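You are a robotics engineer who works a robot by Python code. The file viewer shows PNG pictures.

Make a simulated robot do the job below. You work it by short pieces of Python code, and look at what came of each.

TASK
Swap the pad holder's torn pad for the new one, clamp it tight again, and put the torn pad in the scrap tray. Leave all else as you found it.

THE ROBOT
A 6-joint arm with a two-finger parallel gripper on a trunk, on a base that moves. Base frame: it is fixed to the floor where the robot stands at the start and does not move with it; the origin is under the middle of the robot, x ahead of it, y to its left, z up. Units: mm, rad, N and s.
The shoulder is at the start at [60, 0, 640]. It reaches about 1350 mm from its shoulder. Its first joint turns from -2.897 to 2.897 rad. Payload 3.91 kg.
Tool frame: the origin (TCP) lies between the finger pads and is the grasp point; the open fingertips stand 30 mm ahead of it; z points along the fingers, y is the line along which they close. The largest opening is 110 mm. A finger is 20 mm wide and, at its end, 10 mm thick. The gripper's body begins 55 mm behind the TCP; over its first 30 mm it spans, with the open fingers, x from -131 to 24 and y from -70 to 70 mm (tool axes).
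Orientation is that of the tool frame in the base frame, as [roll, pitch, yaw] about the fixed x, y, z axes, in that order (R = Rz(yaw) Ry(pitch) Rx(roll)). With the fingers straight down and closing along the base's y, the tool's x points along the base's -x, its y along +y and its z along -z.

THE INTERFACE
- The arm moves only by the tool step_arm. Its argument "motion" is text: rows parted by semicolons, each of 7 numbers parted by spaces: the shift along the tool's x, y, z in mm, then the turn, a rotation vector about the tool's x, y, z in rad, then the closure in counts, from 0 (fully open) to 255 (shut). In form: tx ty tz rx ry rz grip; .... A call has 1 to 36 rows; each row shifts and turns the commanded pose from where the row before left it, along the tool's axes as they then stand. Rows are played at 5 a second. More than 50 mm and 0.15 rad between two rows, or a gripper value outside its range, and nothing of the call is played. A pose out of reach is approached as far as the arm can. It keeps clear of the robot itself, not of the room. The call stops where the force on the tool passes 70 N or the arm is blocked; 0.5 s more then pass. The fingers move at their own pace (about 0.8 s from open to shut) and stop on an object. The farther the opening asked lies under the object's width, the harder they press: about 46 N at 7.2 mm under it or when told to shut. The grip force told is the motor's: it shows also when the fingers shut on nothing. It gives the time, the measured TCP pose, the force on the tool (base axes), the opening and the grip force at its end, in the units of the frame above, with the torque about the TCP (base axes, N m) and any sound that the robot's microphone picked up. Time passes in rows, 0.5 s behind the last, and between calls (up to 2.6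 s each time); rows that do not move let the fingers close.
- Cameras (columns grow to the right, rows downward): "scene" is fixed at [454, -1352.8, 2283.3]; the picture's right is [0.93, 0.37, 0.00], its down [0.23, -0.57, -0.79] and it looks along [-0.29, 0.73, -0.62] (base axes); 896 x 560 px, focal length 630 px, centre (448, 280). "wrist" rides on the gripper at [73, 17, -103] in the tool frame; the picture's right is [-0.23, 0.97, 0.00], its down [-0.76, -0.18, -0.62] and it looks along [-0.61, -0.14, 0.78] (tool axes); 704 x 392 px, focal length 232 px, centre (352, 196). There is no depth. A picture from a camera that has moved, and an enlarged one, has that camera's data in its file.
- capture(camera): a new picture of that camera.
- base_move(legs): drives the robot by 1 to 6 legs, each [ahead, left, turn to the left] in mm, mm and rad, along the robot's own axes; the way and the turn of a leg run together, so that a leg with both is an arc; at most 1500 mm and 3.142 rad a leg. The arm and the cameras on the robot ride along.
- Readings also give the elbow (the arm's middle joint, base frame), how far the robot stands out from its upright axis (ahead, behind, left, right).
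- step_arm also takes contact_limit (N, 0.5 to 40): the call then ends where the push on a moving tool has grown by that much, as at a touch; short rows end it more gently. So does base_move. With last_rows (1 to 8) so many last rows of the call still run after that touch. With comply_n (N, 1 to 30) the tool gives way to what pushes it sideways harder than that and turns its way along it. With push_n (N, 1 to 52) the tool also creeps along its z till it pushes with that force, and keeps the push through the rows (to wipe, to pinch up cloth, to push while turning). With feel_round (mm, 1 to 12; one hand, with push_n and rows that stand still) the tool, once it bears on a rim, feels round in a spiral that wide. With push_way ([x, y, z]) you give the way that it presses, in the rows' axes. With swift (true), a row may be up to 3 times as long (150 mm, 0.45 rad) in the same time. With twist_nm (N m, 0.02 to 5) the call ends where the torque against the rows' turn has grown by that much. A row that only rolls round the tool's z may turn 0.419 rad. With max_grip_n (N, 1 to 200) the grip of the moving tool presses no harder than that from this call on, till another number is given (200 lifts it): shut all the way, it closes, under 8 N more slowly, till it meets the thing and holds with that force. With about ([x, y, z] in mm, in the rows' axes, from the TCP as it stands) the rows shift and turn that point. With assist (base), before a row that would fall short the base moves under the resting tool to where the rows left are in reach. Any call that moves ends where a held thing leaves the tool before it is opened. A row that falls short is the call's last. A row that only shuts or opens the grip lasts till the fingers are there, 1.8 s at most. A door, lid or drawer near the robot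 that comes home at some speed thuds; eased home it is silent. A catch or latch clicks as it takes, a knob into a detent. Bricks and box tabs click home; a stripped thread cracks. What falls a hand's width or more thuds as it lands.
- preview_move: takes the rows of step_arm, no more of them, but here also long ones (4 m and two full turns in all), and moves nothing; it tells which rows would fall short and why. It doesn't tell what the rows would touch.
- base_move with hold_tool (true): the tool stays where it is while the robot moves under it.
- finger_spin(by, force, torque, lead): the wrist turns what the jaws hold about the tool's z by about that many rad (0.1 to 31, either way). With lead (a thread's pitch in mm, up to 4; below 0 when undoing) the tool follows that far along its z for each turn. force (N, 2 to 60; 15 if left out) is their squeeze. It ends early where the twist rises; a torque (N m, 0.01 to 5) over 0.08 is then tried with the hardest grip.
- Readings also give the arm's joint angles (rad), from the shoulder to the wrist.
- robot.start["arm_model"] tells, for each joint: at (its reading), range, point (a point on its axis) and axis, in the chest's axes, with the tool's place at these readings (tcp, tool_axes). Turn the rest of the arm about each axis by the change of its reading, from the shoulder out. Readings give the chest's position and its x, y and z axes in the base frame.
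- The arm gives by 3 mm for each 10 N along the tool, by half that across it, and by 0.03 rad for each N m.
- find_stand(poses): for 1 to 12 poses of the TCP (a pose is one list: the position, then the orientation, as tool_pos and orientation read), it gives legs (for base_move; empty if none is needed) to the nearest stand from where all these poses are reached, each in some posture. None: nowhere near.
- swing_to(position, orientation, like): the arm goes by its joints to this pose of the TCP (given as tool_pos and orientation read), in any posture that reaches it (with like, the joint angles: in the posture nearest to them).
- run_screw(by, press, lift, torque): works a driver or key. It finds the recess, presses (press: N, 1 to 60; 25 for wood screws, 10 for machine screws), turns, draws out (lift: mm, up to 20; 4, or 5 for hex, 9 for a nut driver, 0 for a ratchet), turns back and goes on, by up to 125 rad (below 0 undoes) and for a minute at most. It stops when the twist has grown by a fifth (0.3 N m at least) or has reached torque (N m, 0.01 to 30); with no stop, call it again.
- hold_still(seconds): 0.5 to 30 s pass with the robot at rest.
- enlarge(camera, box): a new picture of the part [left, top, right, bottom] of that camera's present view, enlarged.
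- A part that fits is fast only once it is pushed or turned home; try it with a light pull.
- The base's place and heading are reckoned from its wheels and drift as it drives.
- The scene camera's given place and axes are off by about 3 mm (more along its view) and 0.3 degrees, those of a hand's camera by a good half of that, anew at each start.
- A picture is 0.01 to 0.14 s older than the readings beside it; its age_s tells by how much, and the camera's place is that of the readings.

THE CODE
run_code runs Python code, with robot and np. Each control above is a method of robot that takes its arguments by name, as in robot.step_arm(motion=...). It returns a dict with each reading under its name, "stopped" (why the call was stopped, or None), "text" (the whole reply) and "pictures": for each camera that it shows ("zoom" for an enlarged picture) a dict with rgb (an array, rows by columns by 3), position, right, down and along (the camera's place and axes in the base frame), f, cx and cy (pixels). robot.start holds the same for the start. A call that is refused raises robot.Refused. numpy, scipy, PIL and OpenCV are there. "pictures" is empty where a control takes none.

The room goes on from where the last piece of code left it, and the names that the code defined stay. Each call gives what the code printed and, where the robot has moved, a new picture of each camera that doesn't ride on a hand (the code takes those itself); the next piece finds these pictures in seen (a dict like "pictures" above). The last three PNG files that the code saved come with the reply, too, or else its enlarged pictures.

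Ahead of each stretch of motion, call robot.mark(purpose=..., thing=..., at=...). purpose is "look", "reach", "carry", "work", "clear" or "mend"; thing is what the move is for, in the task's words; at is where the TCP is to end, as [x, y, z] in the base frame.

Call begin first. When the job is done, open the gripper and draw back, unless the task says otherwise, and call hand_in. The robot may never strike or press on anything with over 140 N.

Request:
begin()

```text
The code runs in /workdir/runs/start0.
clock: 0.0
tool_pos: [542.1, -152.6, 1070.6]
orientation: [-3.14, -0.001, 3.142]
force: [0.5, -0.3, 0.2]
torque: [-0.02, 0.01, 0.01]
width: 110.2
finger_force: 0.0
joint angles: [0.307, -0.152, 0.0, 1.728, 0.0, 1.566, -0.307]
elbow: [16.2, 11.5, 1235.2]
robot x, y, heading: [1.1, -0.0, -0.0]
stands out: [675.0, 305.0, 305.0, 305.0]
chest position: [60.8, 0.2, 639.3]
chest axes: [[1.0, 0.0, -0.0022], [0.0, 1.0, 0.0004], [0.0022, -0.0004, 1.0]]
at 0 s; pictures: scene
```

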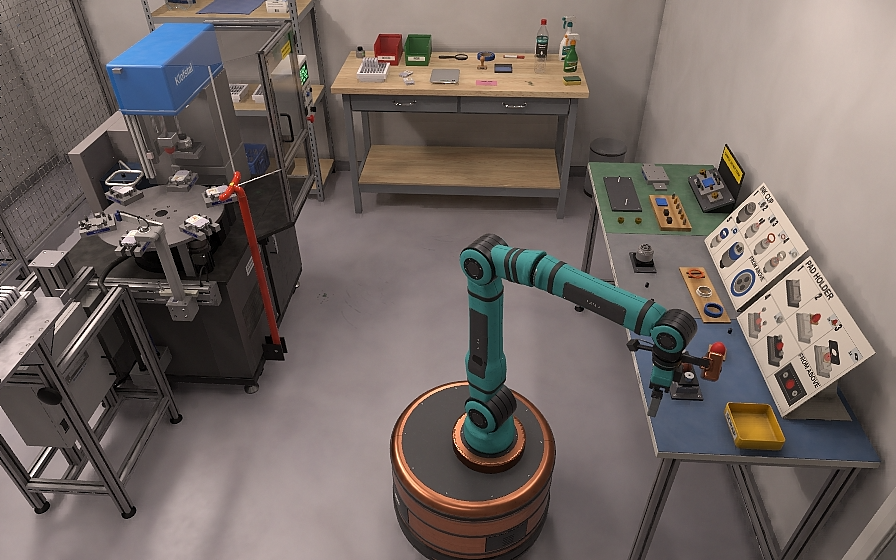

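```python
from PIL import Image
import json
print(robot.start.keys())
print(robot.start['arm_model'])
def sv(p,name,scale=1):
    im=Image.fromarray(p['rgb'])
    if scale!=1: im=im.resize((int(im.width*scale),int(im.height*scale)),Image.LANCZOS)
    im.save(name)
r=robot.enlarge(camera='scene',box=[730,245,890,425]); z1=r['pictures']['zoom']; sv(z1,'a.png'); print(z1['rgb'].shape)
r=robot.enlarge(camera='scene',box=[640,320,800,460]); z2=r['pictures']['zoom']; sv(z2,'b.png')
r=robot.capture(camera='wrist'); w0=r['pictures']['wrist']; sv(w0,'c.png',2)
print({k:v for k,v in w0.items() if k!='rgb'})
```

```text
dict_keys(['stopped', 'text', 'clock', 'tool_pos', 'orientation', 'force', 'torque', 'width', 'finger_force', 'joint angles', 'elbow', 'robot x, y, heading', 'stands out', 'chest position', 'chest axes', 'pictures', 'arm_model'])
{'at': [0.30648, -0.15237, 0.0, 1.7277, 0.00035, 1.56504, -0.30648], 'range': [[-2.86234, 2.86234], [-1.46608, 2.05949], [0.0, 0.0], [0.03491, 2.56563], [-2.86234, 2.86234], [-2.00713, 2.00713], [-3.00197, 3.00197]], 'point': [[-1.1, 0.2, -149.3], [-1.4, 0.3, 0.7], [-27.6, 8.5, 176.4], [-45.0, 13.9, 593.5], [122.1, -39.0, 639.4], [476.8, -151.3, 638.5], [477.1, -151.3, 568.5]], 'axis': [[0.0022, -0.0004, -1.0], [0.3017, 0.9534, 0.0003], [0.0, 0.0, 0.0], [0.3017, 0.9534, 0.0003], [0.9534, -0.3017, -0.0022], [0.3017, 0.9534, 0.0006], [0.0035, -0.0005, -1.0]], 'slides': [False, False, False, False, False, False, False], 'tcp': [477.6, -151.4, 433.5], 'tool_axes': [[-1.0, 0.0, -0.0035], [0.0, 1.0, -0.0005], [0.0035, -0.0005, -1.0]]}
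(560, 896, 3)
{'position': array([ 469.9, -134.9, 1172.5]), 'right': array([ 2.280e-01,  9.736e-01, -2.000e-04]), 'down': array([ 0.7618, -0.1783,  0.6227]), 'along': array([ 0.6063, -0.1423, -0.7824]), 'f': 232.0, 'cx': 352.0, 'cy': 196.0, 'age_s': 0.02}
at 0 s; pictures: a.png, b.png, c.png
```

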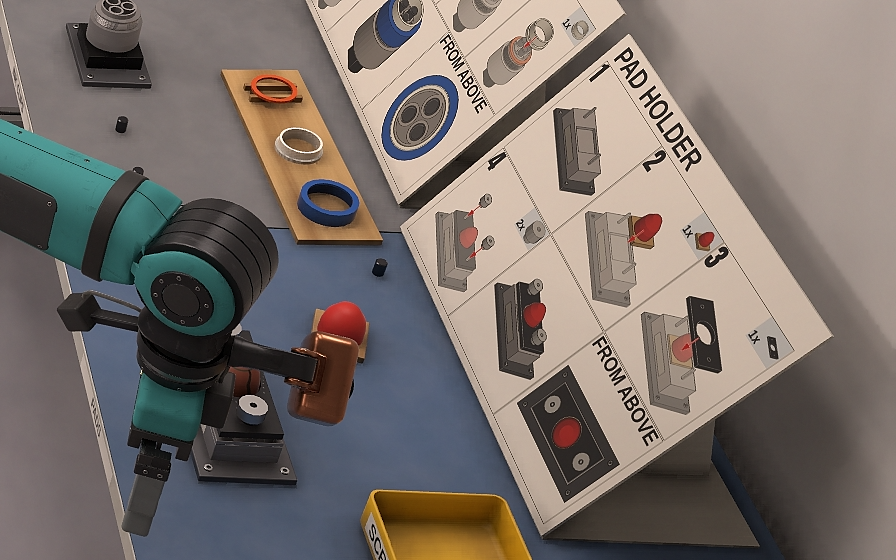

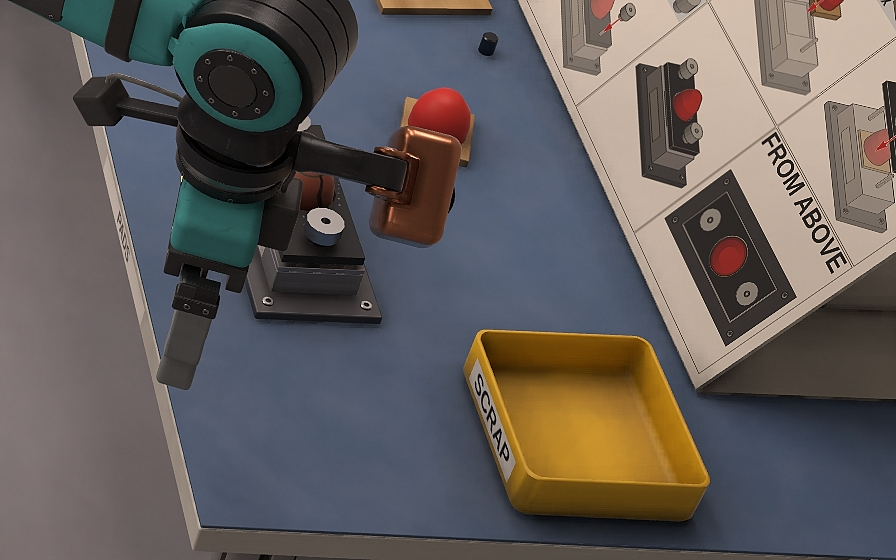

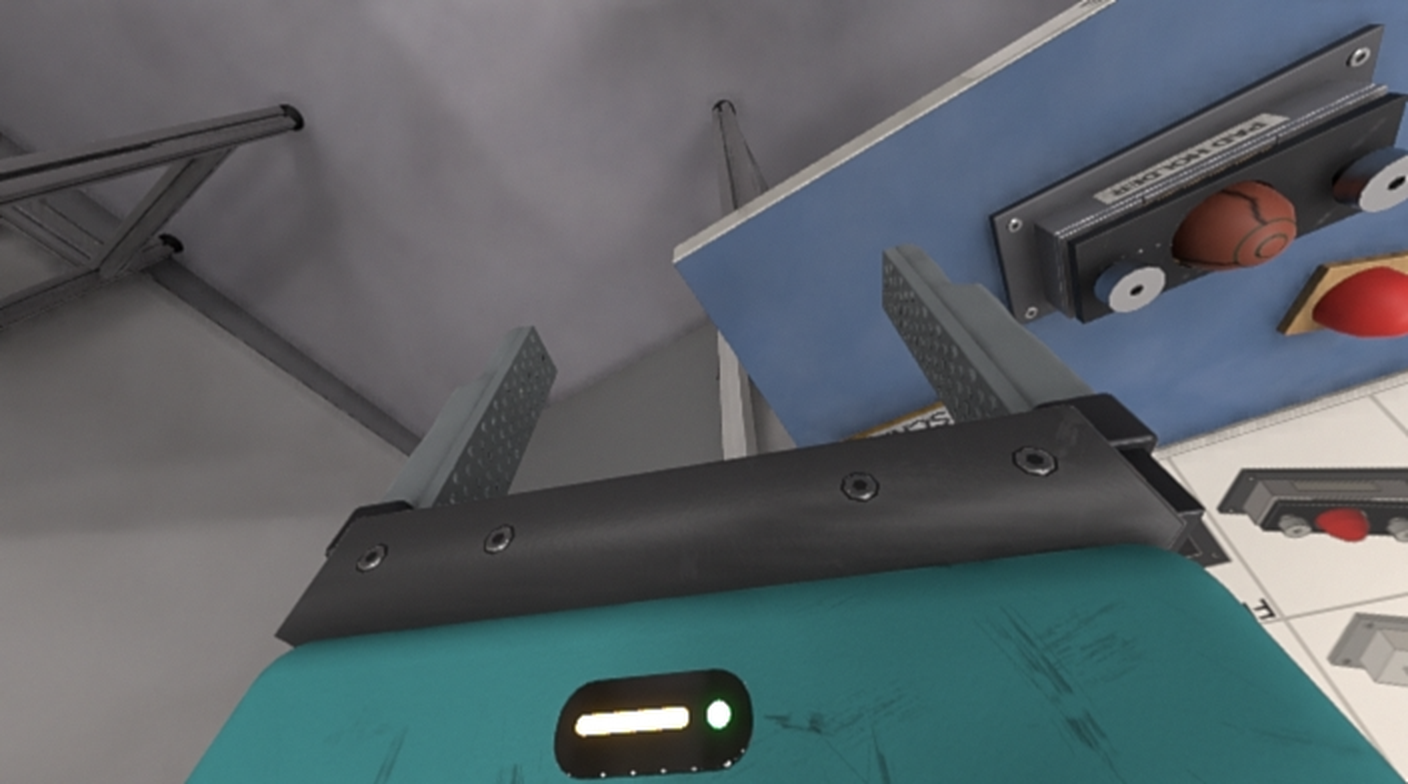

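```python
r=robot.enlarge(camera='scene',box=[775,265,875,380]); p=r['pictures']['zoom']; sv(p,'a.png',1.5)
r=robot.enlarge(camera='scene',box=[735,295,835,410]); p=r['pictures']['zoom']; sv(p,'b.png',1.5)
r=robot.enlarge(camera='wrist',box=[484,0,704,180]); wz0=r['pictures']['zoom']; sv(wz0,'c.png',2)
print({k:v for k,v in wz0.items() if k!='rgb'},wz0['rgb'].shape)
print({k:v for k,v in z2.items() if k!='rgb'})
```

```text
{'position': array([ 469.9, -134.9, 1172.5]), 'right': array([ 2.280e-01,  9.736e-01, -2.000e-04]), 'down': array([ 0.7618, -0.1783,  0.6227]), 'along': array([ 0.6063, -0.1423, -0.7824]), 'f': 505.2, 'cx': -62.6, 'cy': 426.8, 'age_s': 0.02} (392, 704, 3)
{'position': array([  454. , -1352.8,  2283.3]), 'right': array([0.9282, 0.372 , 0.    ]), 'down': array([ 0.23  , -0.5739, -0.786 ]), 'along': array([-0.2924,  0.7295, -0.6183]), 'f': 2517.9, 'cx': -640.0, 'cy': -160.0, 'age_s': 0.039}
at 0 s; pictures: a.png, b.png, c.png
```

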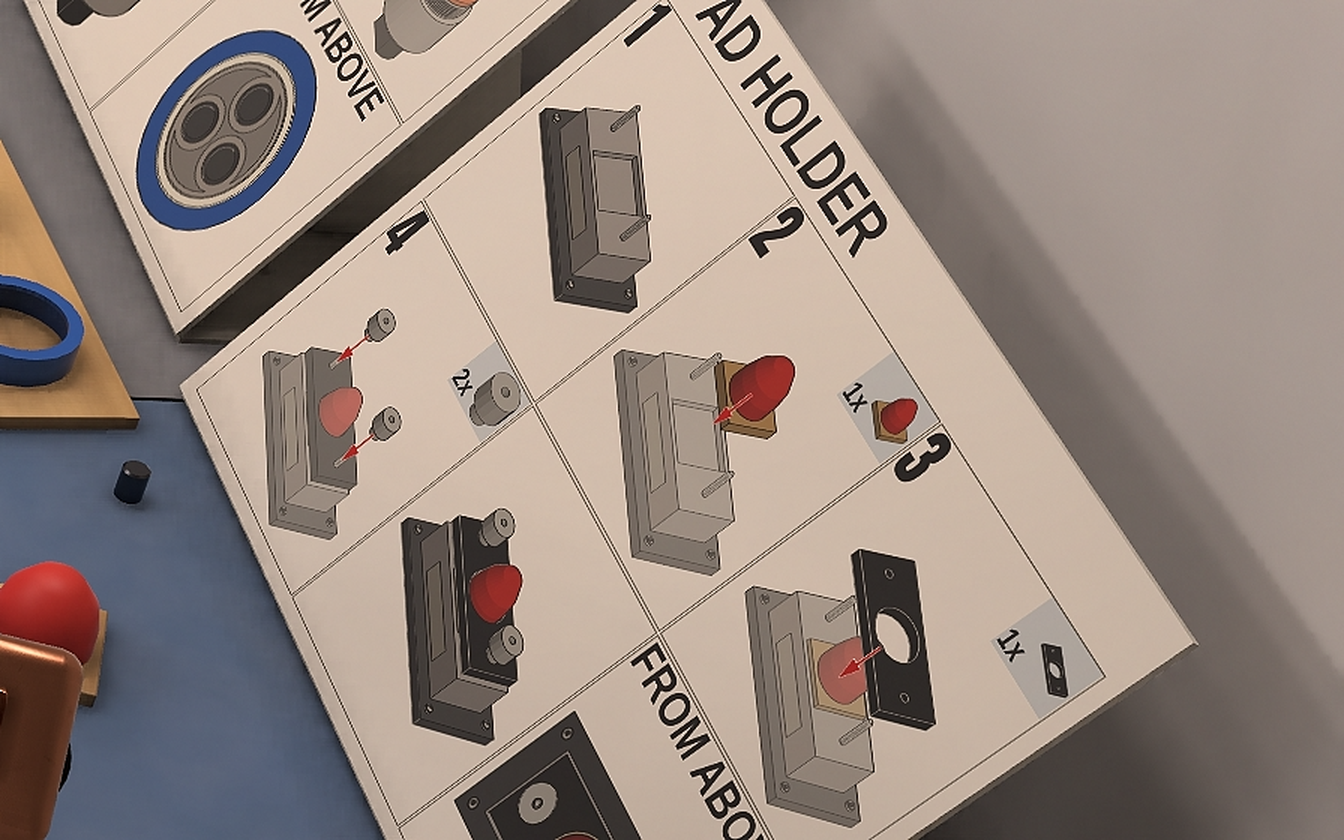

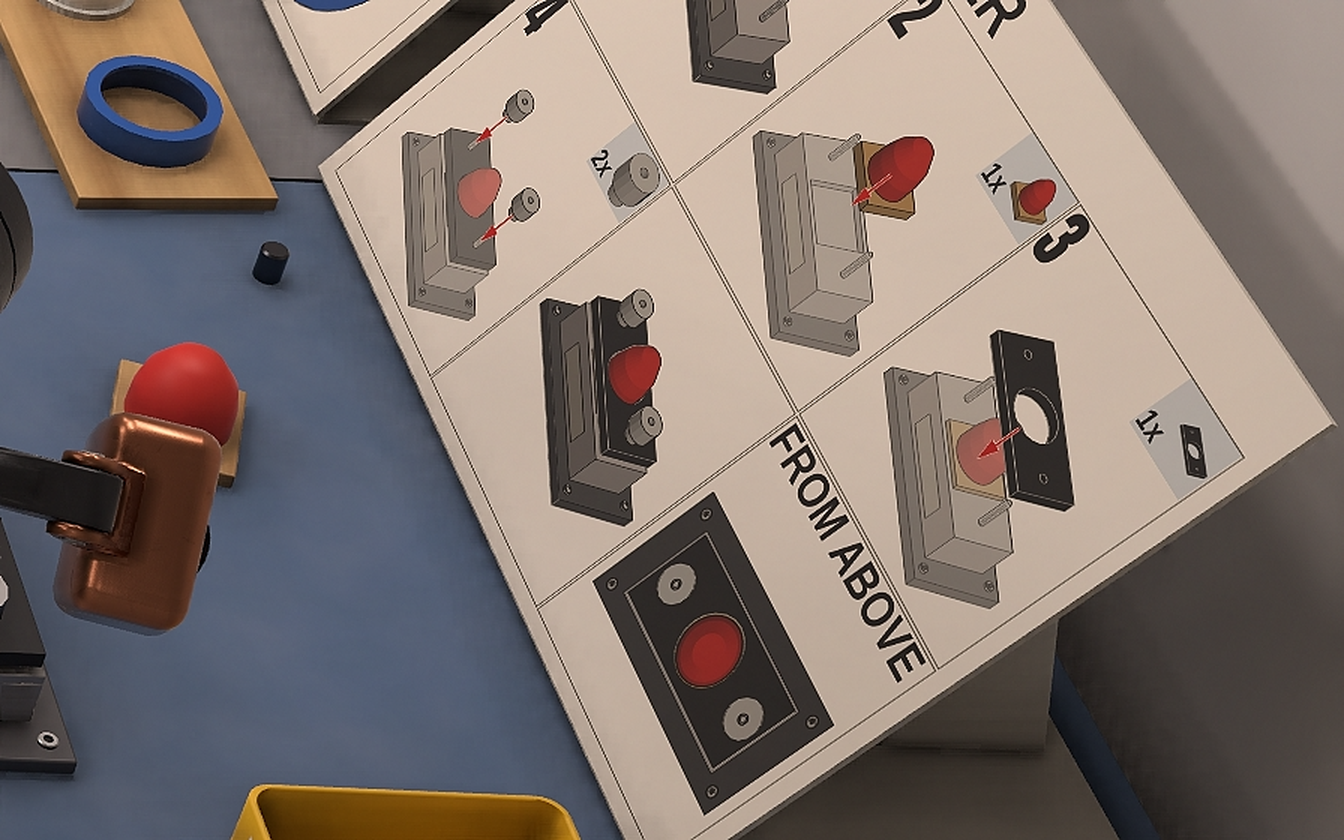

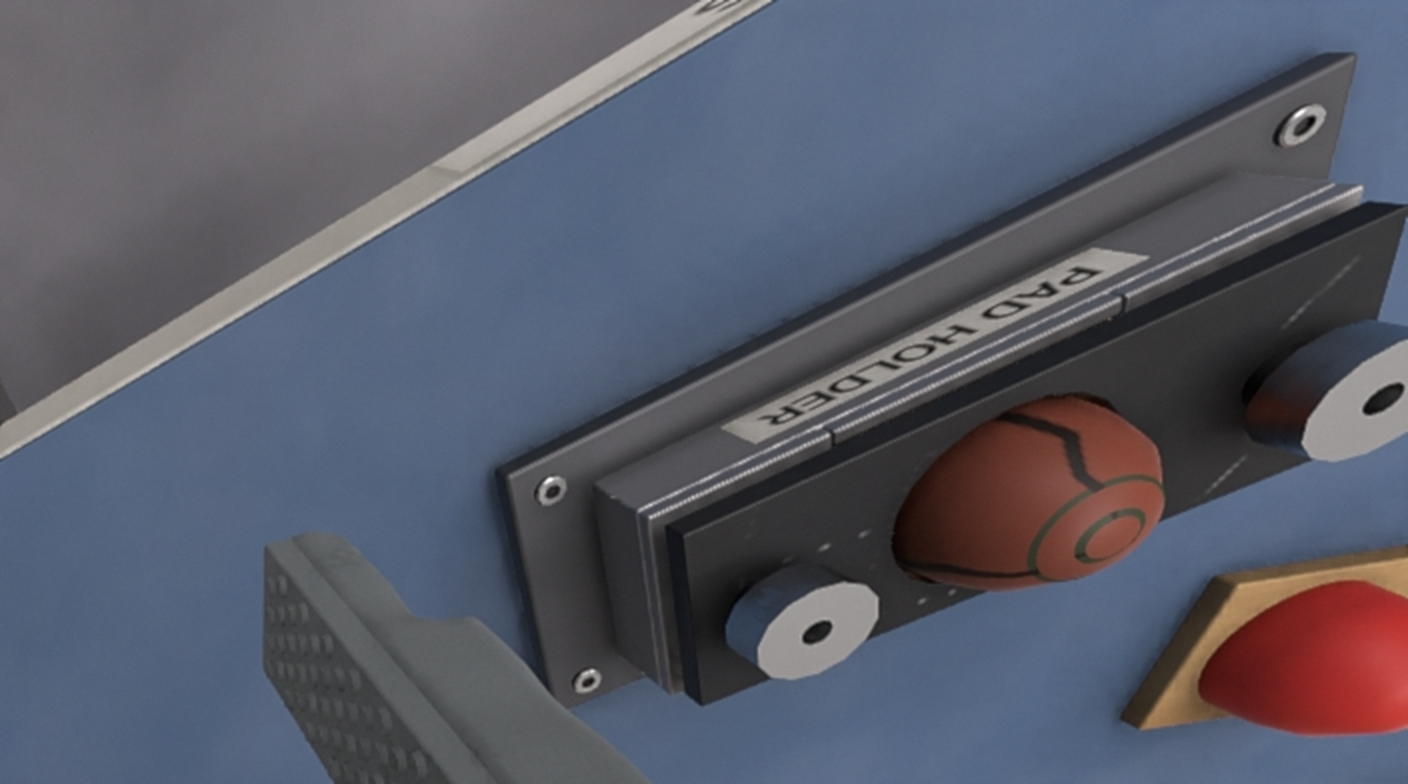

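```python
def ray(p,u,v):
    d=np.array(p['along'])+np.array(p['right'])*(u-p['cx'])/p['f']+np.array(p['down'])*(v-p['cy'])/p['f']
    return np.array(p['position'],float),d/np.linalg.norm(d)
def tri(*obs):
    A=np.zeros((3,3));b=np.zeros(3);rs=[]
    for p,u,v in obs:
        o,d=ray(p,u,v);M=np.eye(3)-np.outer(d,d);A+=M;b+=M@o;rs.append((o,M))
    x=np.linalg.solve(A,b)
    return x.round(1),[round(float(np.linalg.norm(M@(x-o))),1) for o,M in rs]
def onz(p,u,v,z):
    o,d=ray(p,u,v);return (o+d*(z-o[2])/d[2]).round(1)
def proj(p,X):
    d=np.array(X,float)-p['position'];z=d@p['along']
    return np.stack([p['cx']+p['f']*(d@p['right'])/z,p['cy']+p['f']*(d@p['down'])/z],-1)
print('nut',tri((z2,325,221),(wz0,817/2,632/2)))
print('s1',tri((z2,267,300),(wz0,550/2,490/2)))
print('s2',tri((z2,366,305),(wz0,586/2,681/2)))
print('corner',tri((z2,199,527),(w0,675/2,262/2)))
r=robot.enlarge(camera='scene',box=[660,335,740,405]); z3=r['pictures']['zoom']; sv(z3,'a.png',1.5)
print({k:v for k,v in z3.items() if k!='rgb'})
```

```text
nut (array([630.8,  64.8, 948.5]), [2.8, 2.8])
s1 (array([604.8,  24. , 897.4]), [2.8, 2.8])
s2 (array([672.4,  48.4, 893.7]), [3.2, 3.2])
corner (array([ 586.5, -181. ,  882. ]), [1.6, 1.6])
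{'position': array([  454. , -1352.8,  2283.3]), 'right': array([0.9282, 0.372 , 0.    ]), 'down': array([ 0.23  , -0.5739, -0.786 ]), 'along': array([-0.2924,  0.7295, -0.6183]), 'f': 5035.8, 'cx': -1568.0, 'cy': -440.0, 'age_s': 0.039}
at 0 s; pictures: a.png
```

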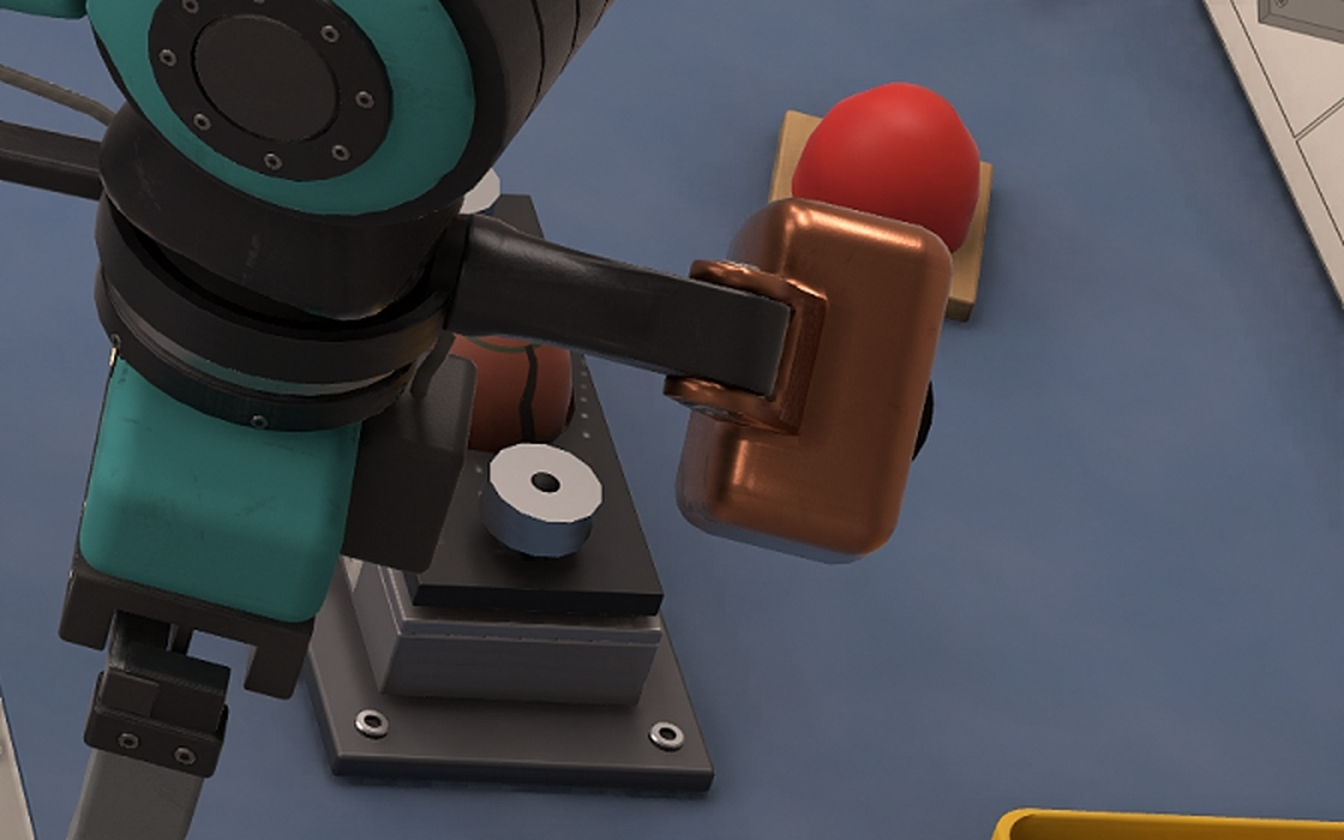

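```python
print('nutA w',onz(wz0,817/2,632/2,948.5),'nutB',onz(wz0,1383/2,398/2,948.5))
print('s1',onz(wz0,550/2,490/2,896),'s2',onz(wz0,586/2,681/2,896),'s3',onz(wz0,1301/2,125/2,896))
print('plate corner',tri((z3,414/1.5,585/1.5),(wz0,685/2,533/2)),tri((z3,663/1.5,594/1.5),(wz0,702/2,705/2)))
print('plate far',onz(wz0,1406/2,207/2,930))
print('new pad', [onz(z3,u/1.5,v/1.5,893) for u,v in [(787,111),(992,164),(973,305)]])
print('new pad w', [onz(wz0,u/2,v/2,893) for u,v in [(1228,585),(1140,730)]])
print('tray top',[onz(z2,u,v,925) for u,v in [(478,330),(645,336),(712,485),(523,477)]])
print('tray bot',[onz(z2,u,v,885) for u,v in [(515,514),(692,520)]])
print('board foot',[onz(z1,u,v,885) for u,v in [(402,232),(545,540)]])
print('peg',onz(z1,379,272,885),onz(z1,121,129,885))
print('wood',onz(z1,298,244,885),onz(z1,382,244,885))
print('table edge',onz(z2,199,527,885),onz(z2,82,50,885),onz(z2,890,545,885))
import cv2
def ortho(p,z,x0,x1,y0,y1,s=2):
    # picture: up = +x, left = +y
    xs=np.arange(x1,x0,-1/s); ys=np.arange(y1,y0,-1/s)
    X,Y=np.meshgrid(xs,ys,indexing='ij')
    P=np.stack([X,Y,np.full_like(X,z)],-1)
    uv=proj(p,P).astype(np.float32)
    return cv2.remap(p['rgb'],uv[...,0]-0.5,uv[...,1]-0.5,cv2.INTER_CUBIC)
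r=robot.enlarge(camera='scene',box=[600,280,890,475]); z4=r['pictures']['zoom']
im=ortho(z4,885,450,1000,-200,450,1.6)
for x in range(450,1001,50):
    cv2.line(im,(0,int((1000-x)*1.6)),(2000,int((1000-x)*1.6)),(255,255,0),1);cv2.putText(im,str(x),(2,int((1000-x)*1.6)-2),0,0.45,(255,255,255),1)
for y in range(-200,451,50):
    cv2.line(im,(int((450-y)*1.6),0),(int((450-y)*1.6),2000),(255,255,0),1);cv2.putText(im,str(y),(int((450-y)*1.6)+2,14),0,0.45,(255,255,255),1)
Image.fromarray(im).save('a.png')
```

```text
nutA w [628.8  61.2 948.5] nutB [596.9 158.2 948.5]
s1 [603.   22.3 896. ] s2 [667.9  43.5 896. ] s3 [554.9 170.5 896. ]
plate corner (array([607.3,  39.7, 929.9]), [2.4, 2.4]) (array([663.2,  59.6, 927.8]), [3.2, 3.2])
plate far [565.2 162.2 930. ]
new pad [array([686.5, 290.2, 893. ]), array([737.6, 289.4, 893. ]), array([735.6, 233.3, 893. ])]
new pad w [array([678.9, 221.5, 893. ]), array([729.8, 222.6, 893. ])]
tray top [array([743.7,  26.2, 925. ]), array([852.1,  63.8, 925. ]), array([893. , -56.5, 925. ]), array([777.3, -95.9, 925. ])]
tray bot [array([782.9, -93.2, 885. ]), array([893. , -54.3, 885. ])]
board foot [array([765.1, 457.3, 885. ]), array([900.2,  63. , 885. ])]
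peg [745.1 381.9 885. ] [461.3 525.  885. ]
wood [663.3 396.  885. ] [746.1 429.1 885. ]
table edge [ 587.7 -182.7  885. ] [439.6 259.1 885. ] [1014.4  -27.1  885. ]
at 0 s; pictures: a.png
```

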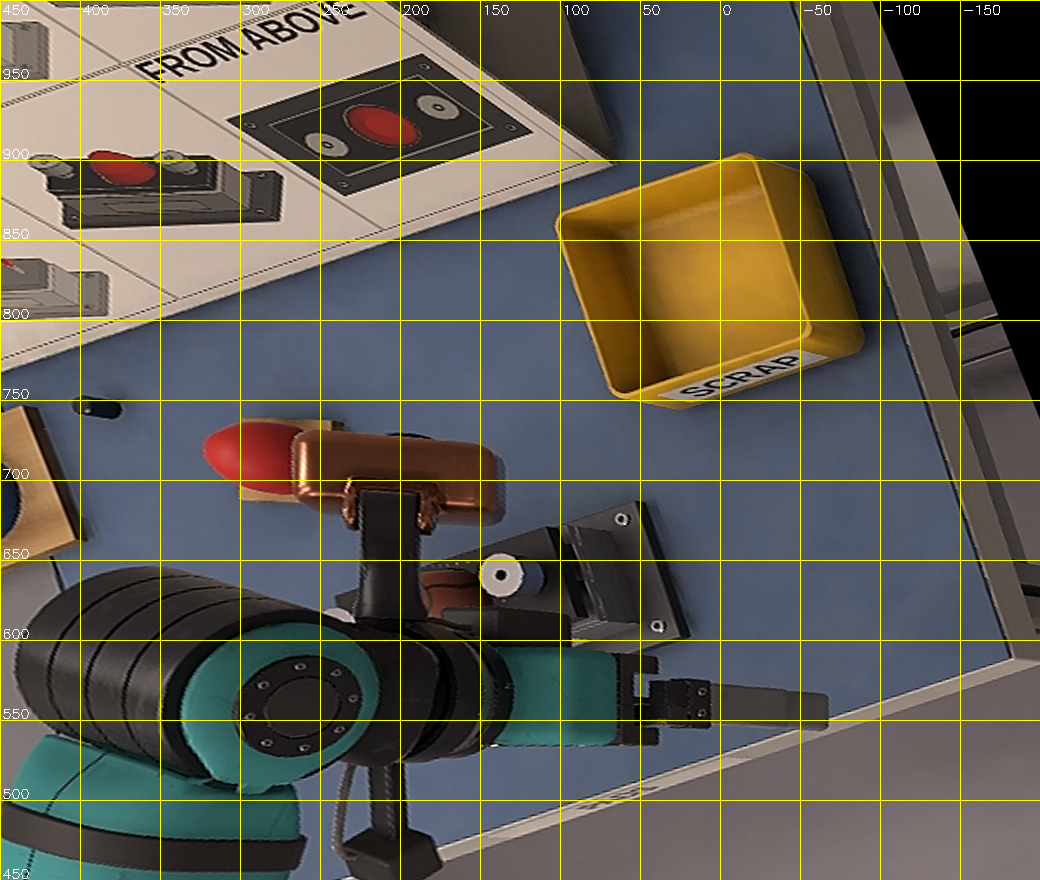

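```python
from scipy.spatial.transform import Rotation as Ro
last=dict(robot.start)
def Rof(r): return Ro.from_euler('xyz',r['orientation']).as_matrix()
def zoom(cam,cx,cy,k=6):
    W,H=(704,392) if cam=='wrist' else (896,560)
    w=W/k;h=H/k
    l=min(max(cx-w/2,0),W-w);t=min(max(cy-h/2,0),H-h)
    r=robot.enlarge(camera=cam,box=[int(round(l)),int(round(t)),int(round(l+w)),int(round(t+h))])
    p=r['pictures']['zoom'];p['tp']=np.array(last['tool_pos']);p['tR']=Rof(last);p['w']=last['width']
    return p
def grid(p,name=None,s=2,step=50,pts=None):
    im=np.array(Image.fromarray(p['rgb']).resize((int(p['rgb'].shape[1]*s),int(p['rgb'].shape[0]*s)),Image.LANCZOS))
    if pts is not None:
        for q in pts:
            cv2.drawMarker(im,(int(round(q[0]*s)),int(round(q[1]*s))),(0,255,0),cv2.MARKER_CROSS,12,1)
    if name: Image.fromarray(im).save(name)
    return im
r=robot.capture(camera='wrist');print(r.keys(), r['text'])
fL0=zoom('wrist',262,185,5);fR0=zoom('wrist',460,145,5)
def tips(p):
    w=p['w']/2
    return [proj(p,p['tp']+p['tR']@np.array([x,y,30])) for x in(-10,10) for y in (-w-10,-w,w,w+10)]
grid(fL0,'a.png',pts=tips(fL0));grid(fR0,'b.png',pts=tips(fR0))
hA0=zoom('wrist',560,140,5);grid(hA0,'c.png')
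hB0=zoom('wrist',650,60,4)
print(Rof(last).T@(w0['position']-last['tool_pos']),[Rof(last).T@w0[k] for k in('right','down','along')])
print([(p['f'],p['cx'],p['cy']) for p in (fL0,fR0,hA0)])
```

```text
dict_keys(['stopped', 'text', 'taken', 'pictures']) taken
[  72.29464787   17.56721018 -101.85586393] [array([-0.22839666,  0.97350576, -0.00157886]), array([-0.76110423, -0.17960303, -0.62317616]), array([-0.60702408, -0.14130166,  0.7820194 ])]
[(1165.7, 804.3, 251.3), (1165.7, -190.8, 452.3), (1165.7, -693.3, 477.4)]
at 0 s; pictures: a.png, b.png, c.png
```

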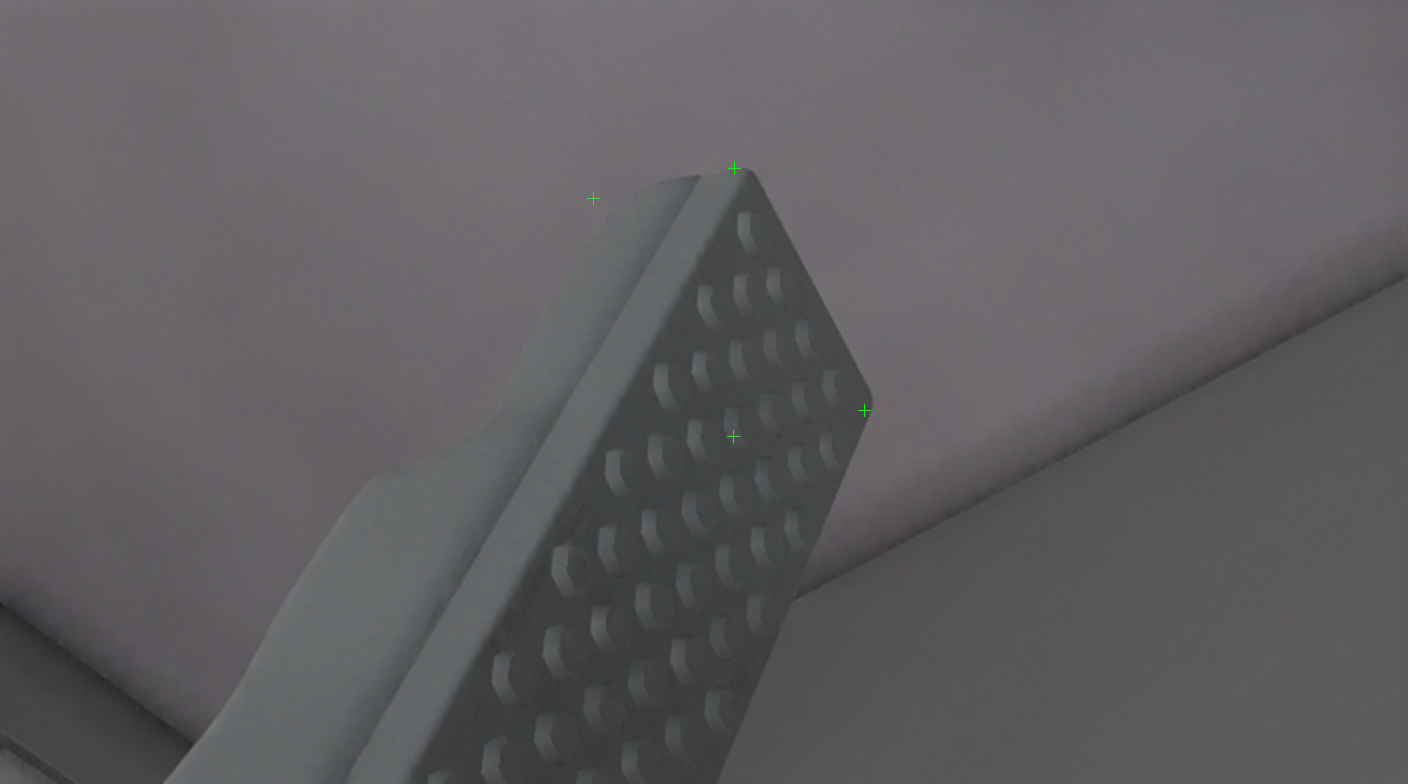

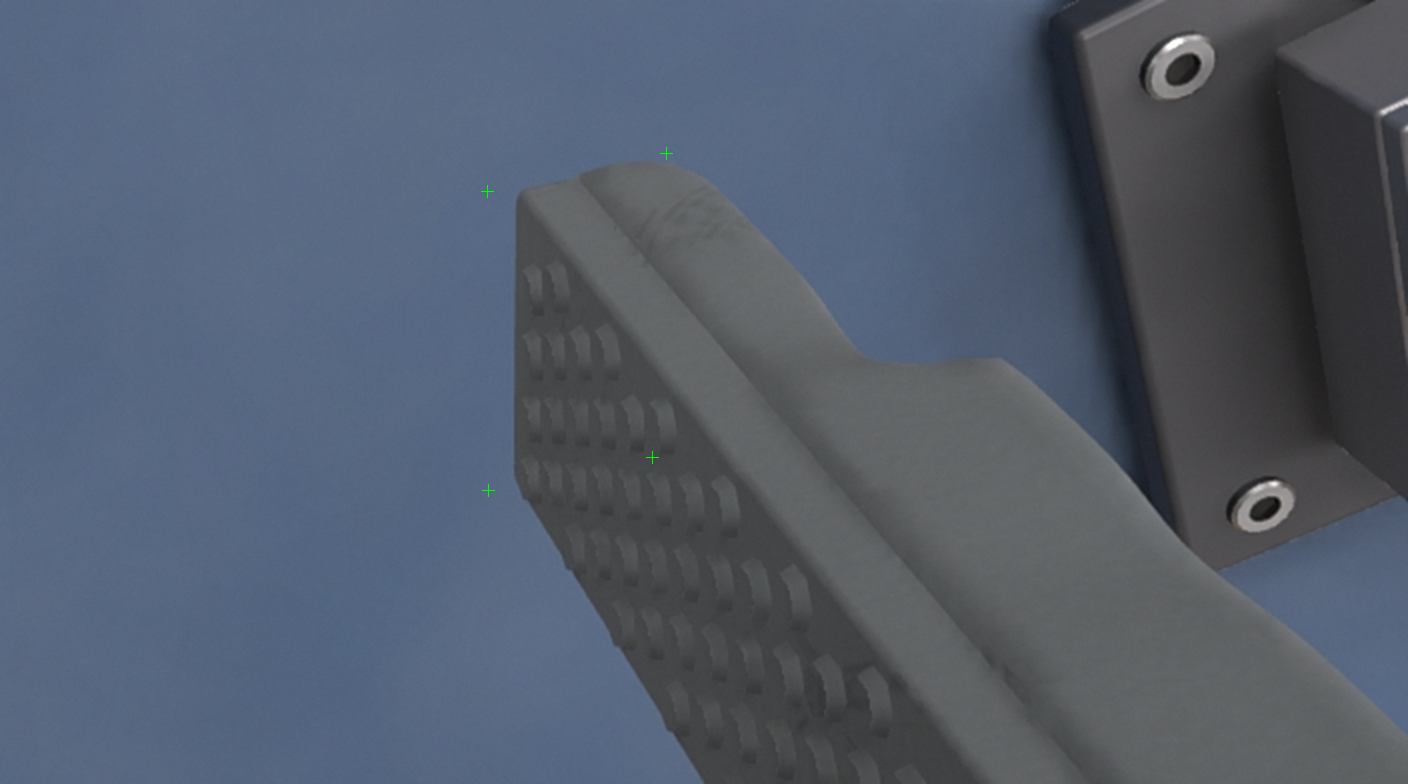

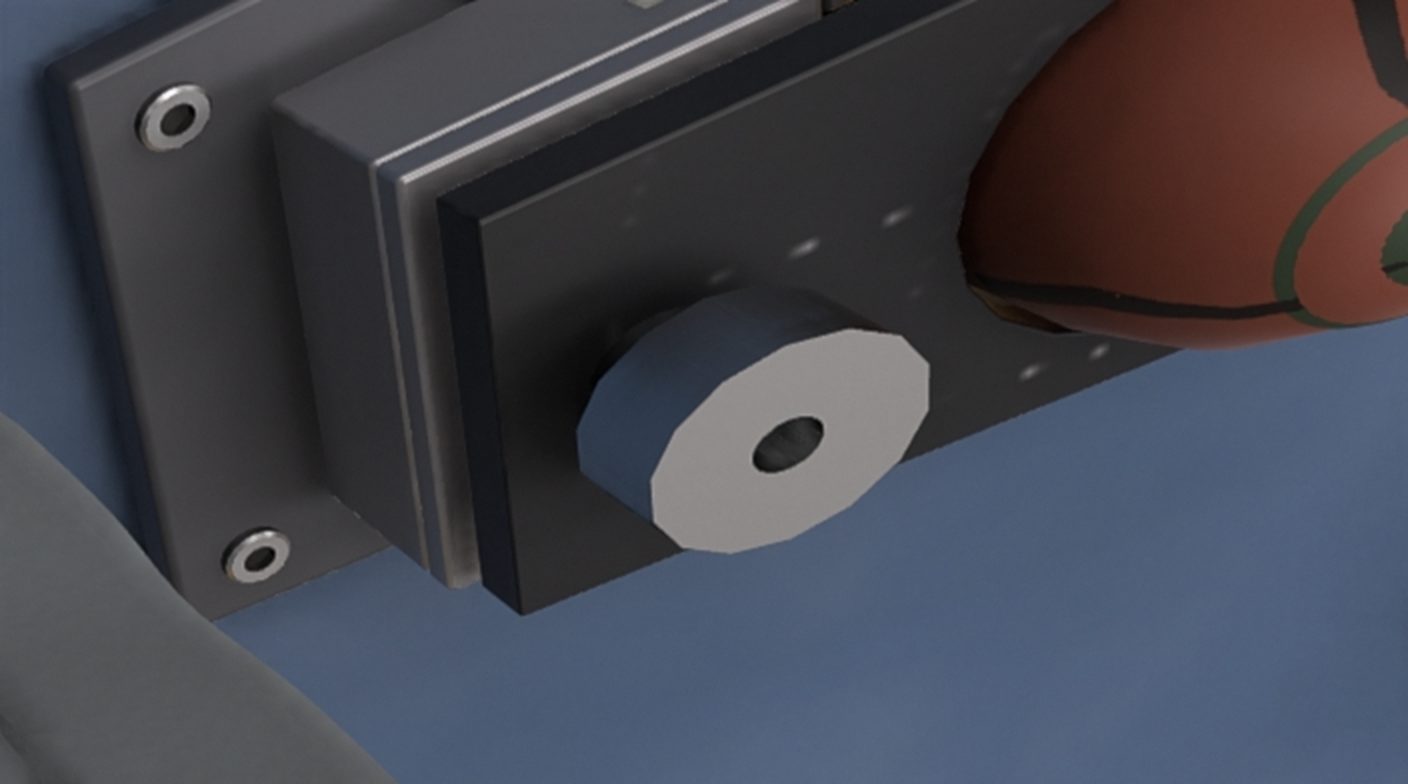

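```python
R0=np.diag([-1.,1,-1])
def Ryaw(deg): return Ro.from_euler('z',np.radians(deg)).as_matrix()@R0
def cnt(w): return int(round(np.clip(255*(1-w/110),0,255)))
grip=0
def show(r):
    global last
    if 'tool_pos' in r: last=r
    R=Rof(last); yaw=np.degrees(np.arctan2(-R[1,0],-R[0,0]))
    print('pos',last['tool_pos'],'yaw %.2f'%yaw,'z',R[:,2].round(4),'F',last['force'],'T',last['torque'],'w',last['width'],'ff',last['finger_force'],'stop',r['stopped'])
    ex=[l for l in r['text'].split('\n') if not any(l.startswith(k) for k in('clock','tool_pos','orientation','force:','torque','width','finger_force','joint angles','elbow','robot x','stands out','chest'))]
    print('   ',ex,'q7',last['joint angles'][-1])
    return r
def rows_from(poses,p=None,R=None):
    p=np.array(last['tool_pos'],float) if p is None else p; R=Rof(last) if R is None else R
    rows=[]
    for P,Q,g in poses:
        t=R.T@(np.array(P)-p); rv=Ro.from_matrix(R.T@Q).as_rotvec()
        rows.append('%.3f %.3f %.3f %.5f %.5f %.5f %d'%(*t,*rv,g)); p=np.array(P,float);R=Q
    return '; '.join(rows)
def plan(wps,Rt=None,g=None,v=35,w=0.11,gspan=(0,1),rspan=(0,1),blend=25,n=None):
    p0=np.array(last['tool_pos'],float);Ra=Rof(last)
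    Rt=Ra if Rt is None else Rt; g=grip if g is None else g
    P=[p0]+[np.array(x,float) for x in wps]
    pts=[P[0]]
    for i in range(1,len(P)-1):
        a,b,c=P[i-1],P[i],P[i+1]
        la,lc=np.linalg.norm(a-b),np.linalg.norm(c-b)
        A=b+(a-b)/la*min(blend,la*0.5);C=b+(c-b)/lc*min(blend,lc*0.5)
        for t in np.linspace(0,1,12): pts.append((1-t)**2*A+2*t*(1-t)*b+t*t*C)
    pts.append(P[-1]);pts=np.array(pts)
    s=np.r_[0,np.cumsum(np.linalg.norm(np.diff(pts,axis=0),axis=1)+1e-9)];L=s[-1]
    rv=Ro.from_matrix(Ra.T@Rt).as_rotvec();ang=np.linalg.norm(rv)
    if n is None: n=int(np.ceil(max(L/v,ang/w/(rspan[1]-rspan[0]))))+2
    sp=np.minimum(1,np.minimum(np.arange(n)+1,n-np.arange(n))/3);u=np.cumsum(sp)/sp.sum()
    out=[]
    for x in u:
        q=np.array([np.interp(x*L,s,pts[:,k]) for k in range(3)])
        a=np.clip((x-rspan[0])/(rspan[1]-rspan[0]),0,1);b=np.clip((x-gspan[0])/(gspan[1]-gspan[0]),0,1)
        out.append((q,Ra@Ro.from_rotvec(rv*a).as_matrix(),int(round(grip+(g-grip)*b))))
    return out
def go(wps,Rt=None,g=None,kw={},**k):
    global grip
    ps=plan(wps,Rt,g,**k)
    r=robot.step_arm(motion=rows_from(ps),**kw);grip=ps[-1][2]
    return show(r)
tgt=[629,61,1005]
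ps=plan([[625,50,1045],tgt],Ryaw(63.5),cnt(42))
print(len(ps),robot.preview_move(motion=rows_from(ps))['text'])
robot.mark(purpose='reach',thing='near thumb nut of the pad holder',at=[629,61,967])
r=go([[625,50,1045],tgt],Ryaw(63.5),cnt(42))
def cap():
    p=robot.capture(camera='wrist')['pictures']['wrist'];p['tp']=np.array(last['tool_pos']);p['tR']=Rof(last);p['w']=last['width'];return p
w1=cap();grid(w1,'a.png')
print(Rof(last).T@(w1['position']-last['tool_pos']),[Rof(last).T@w1[k] for k in('right','down','along')])
```

```text
13 every row is in reach
pos [629.1, 62.2, 1006.3] yaw 63.57 z [-0.0023 -0.0011 -1.    ] F [-0.1, -0.1, -0.9] T [0.0, 0.01, -0.01] w 40.7 ff 0.0 stop None
    ["joints allow a turn about the tool's z of: [4.014, -1.92]"] q7 -1.0
[  71.72325777   15.54436388 -103.13213392] [array([-2.26252693e-01,  9.74064576e-01, -5.01163038e-04]), array([-0.76193984, -0.17729946, -0.62300829]), array([-0.60688901, -0.14051235,  0.78226499])]
at 4 s; pictures: scene, a.png
```

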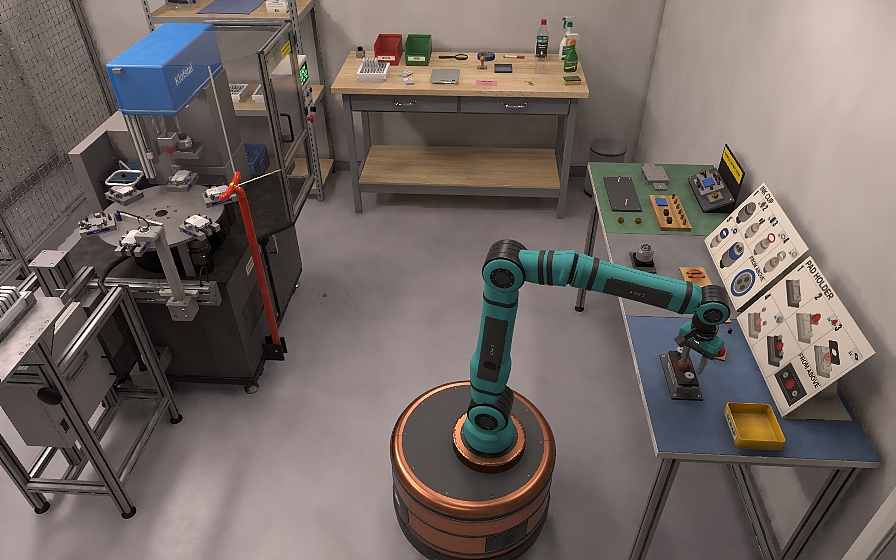

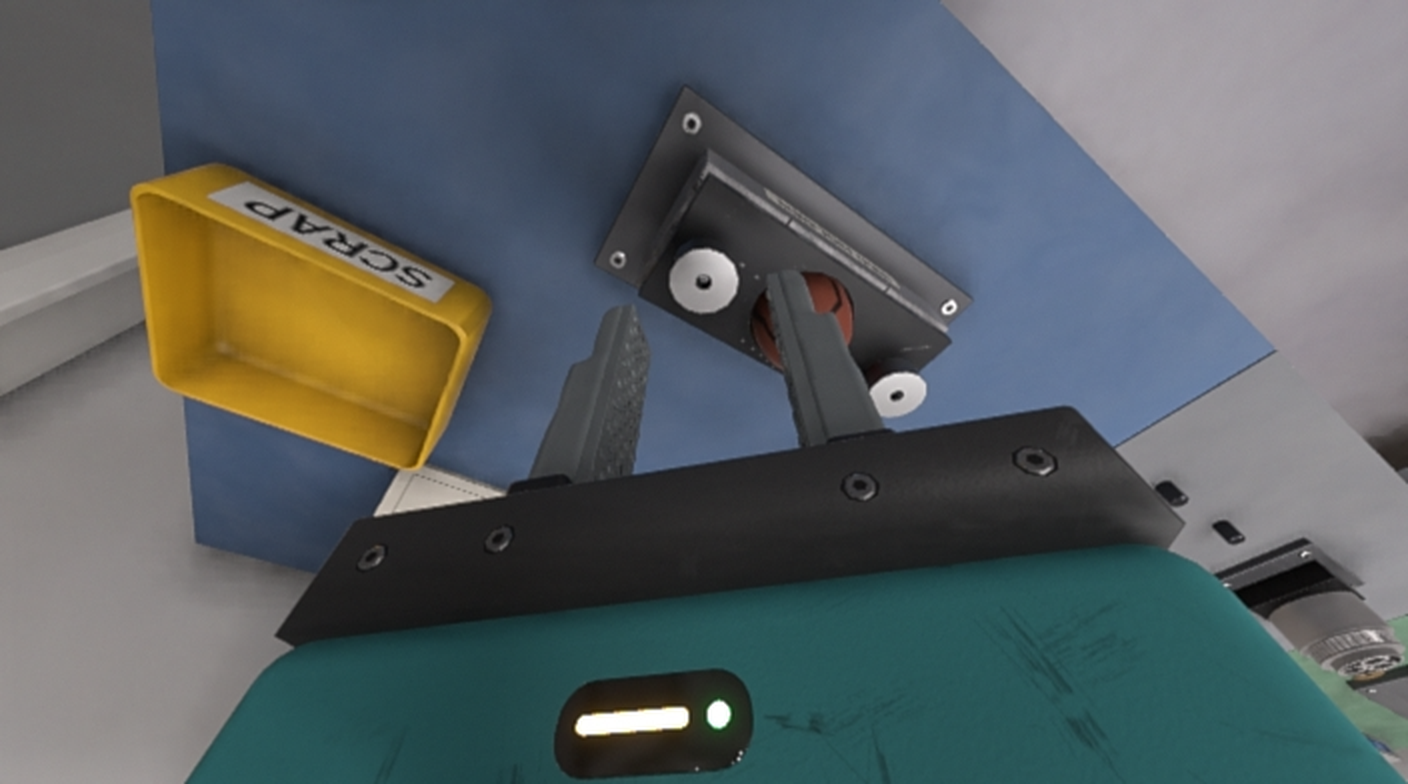

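```python
def camR(p): return np.stack([p['right'],p['down'],p['along']],1)
Mc=R0.T@camR(w0); U,_,Vt=np.linalg.svd(Mc);Mc=U@Vt; mc=np.array([73.02,17.1,-103])
def tool_from_cam(p):
    R=camR(p)@Mc.T;U,_,Vt=np.linalg.svd(R);R=U@Vt
    return p['position']-R@mc,R
p0c,R0c=tool_from_cam(w0);p1c,R1c=tool_from_cam(w1)
Rs=Rof(robot.start);ps_=np.array(robot.start['tool_pos'])
exp=p0c+R0c@Rs.T@(np.array(tgt)-ps_);Rexp=R0c@Rs.T@Ryaw(63.5)
print(p0c,p1c,exp,Ro.from_matrix(R1c@Rexp.T).as_rotvec(),R1c[:,2])
print(last)if 0 else None
print({k:last[k] for k in last if k not in('pictures','text')})
hA1=zoom('wrist',352,140,6);grid(hA1,'a.png')
hS1=zoom('wrist',335,90,3.5);grid(hS1,'b.png')
hB1=zoom('wrist',450,175,5);grid(hB1,'c.png')
print(hA1['position'],w1['position'])
```

```text
[ 542.92 -152.   1069.5 ] [ 630.91733667   62.82981928 1006.44652897] [ 629.97255848   61.66865246 1004.32723713] [-0.00198357  0.00374547  0.0035971 ] [-2.74762700e-03 -3.94061149e-04 -9.99996148e-01]
{'stopped': None, 'clock': 4.0, 'tool_pos': [629.1, 62.2, 1006.3], 'orientation': [3.14, -0.002, -2.032], 'force': [-0.1, -0.1, -0.9], 'torque': [0.0, 0.01, -0.01], 'width': 40.7, 'finger_force': 0.0, 'joint angles': [-0.11, -0.042, 0.0, 1.735, -0.002, 1.449, -1.0], 'elbow': [80.3, 3.3, 1233.4], "joints allow a turn about the tool's z of": [4.014, -1.92], 'robot x, y, heading': [1.1, -0.0, -0.0], 'stands out': [698.0, 305.0, 305.0, 305.0], 'chest position': [61.2, 0.6, 639.3], 'chest axes': [[1.0, 0.0, -0.0028], [0.0, 1.0, -0.0002], [0.0028, 0.0002, 1.0]]}
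[ 583.5    5.  1109.6] [ 583.5    5.  1109.6]
at 4 s; pictures: a.png, b.png, c.png
```

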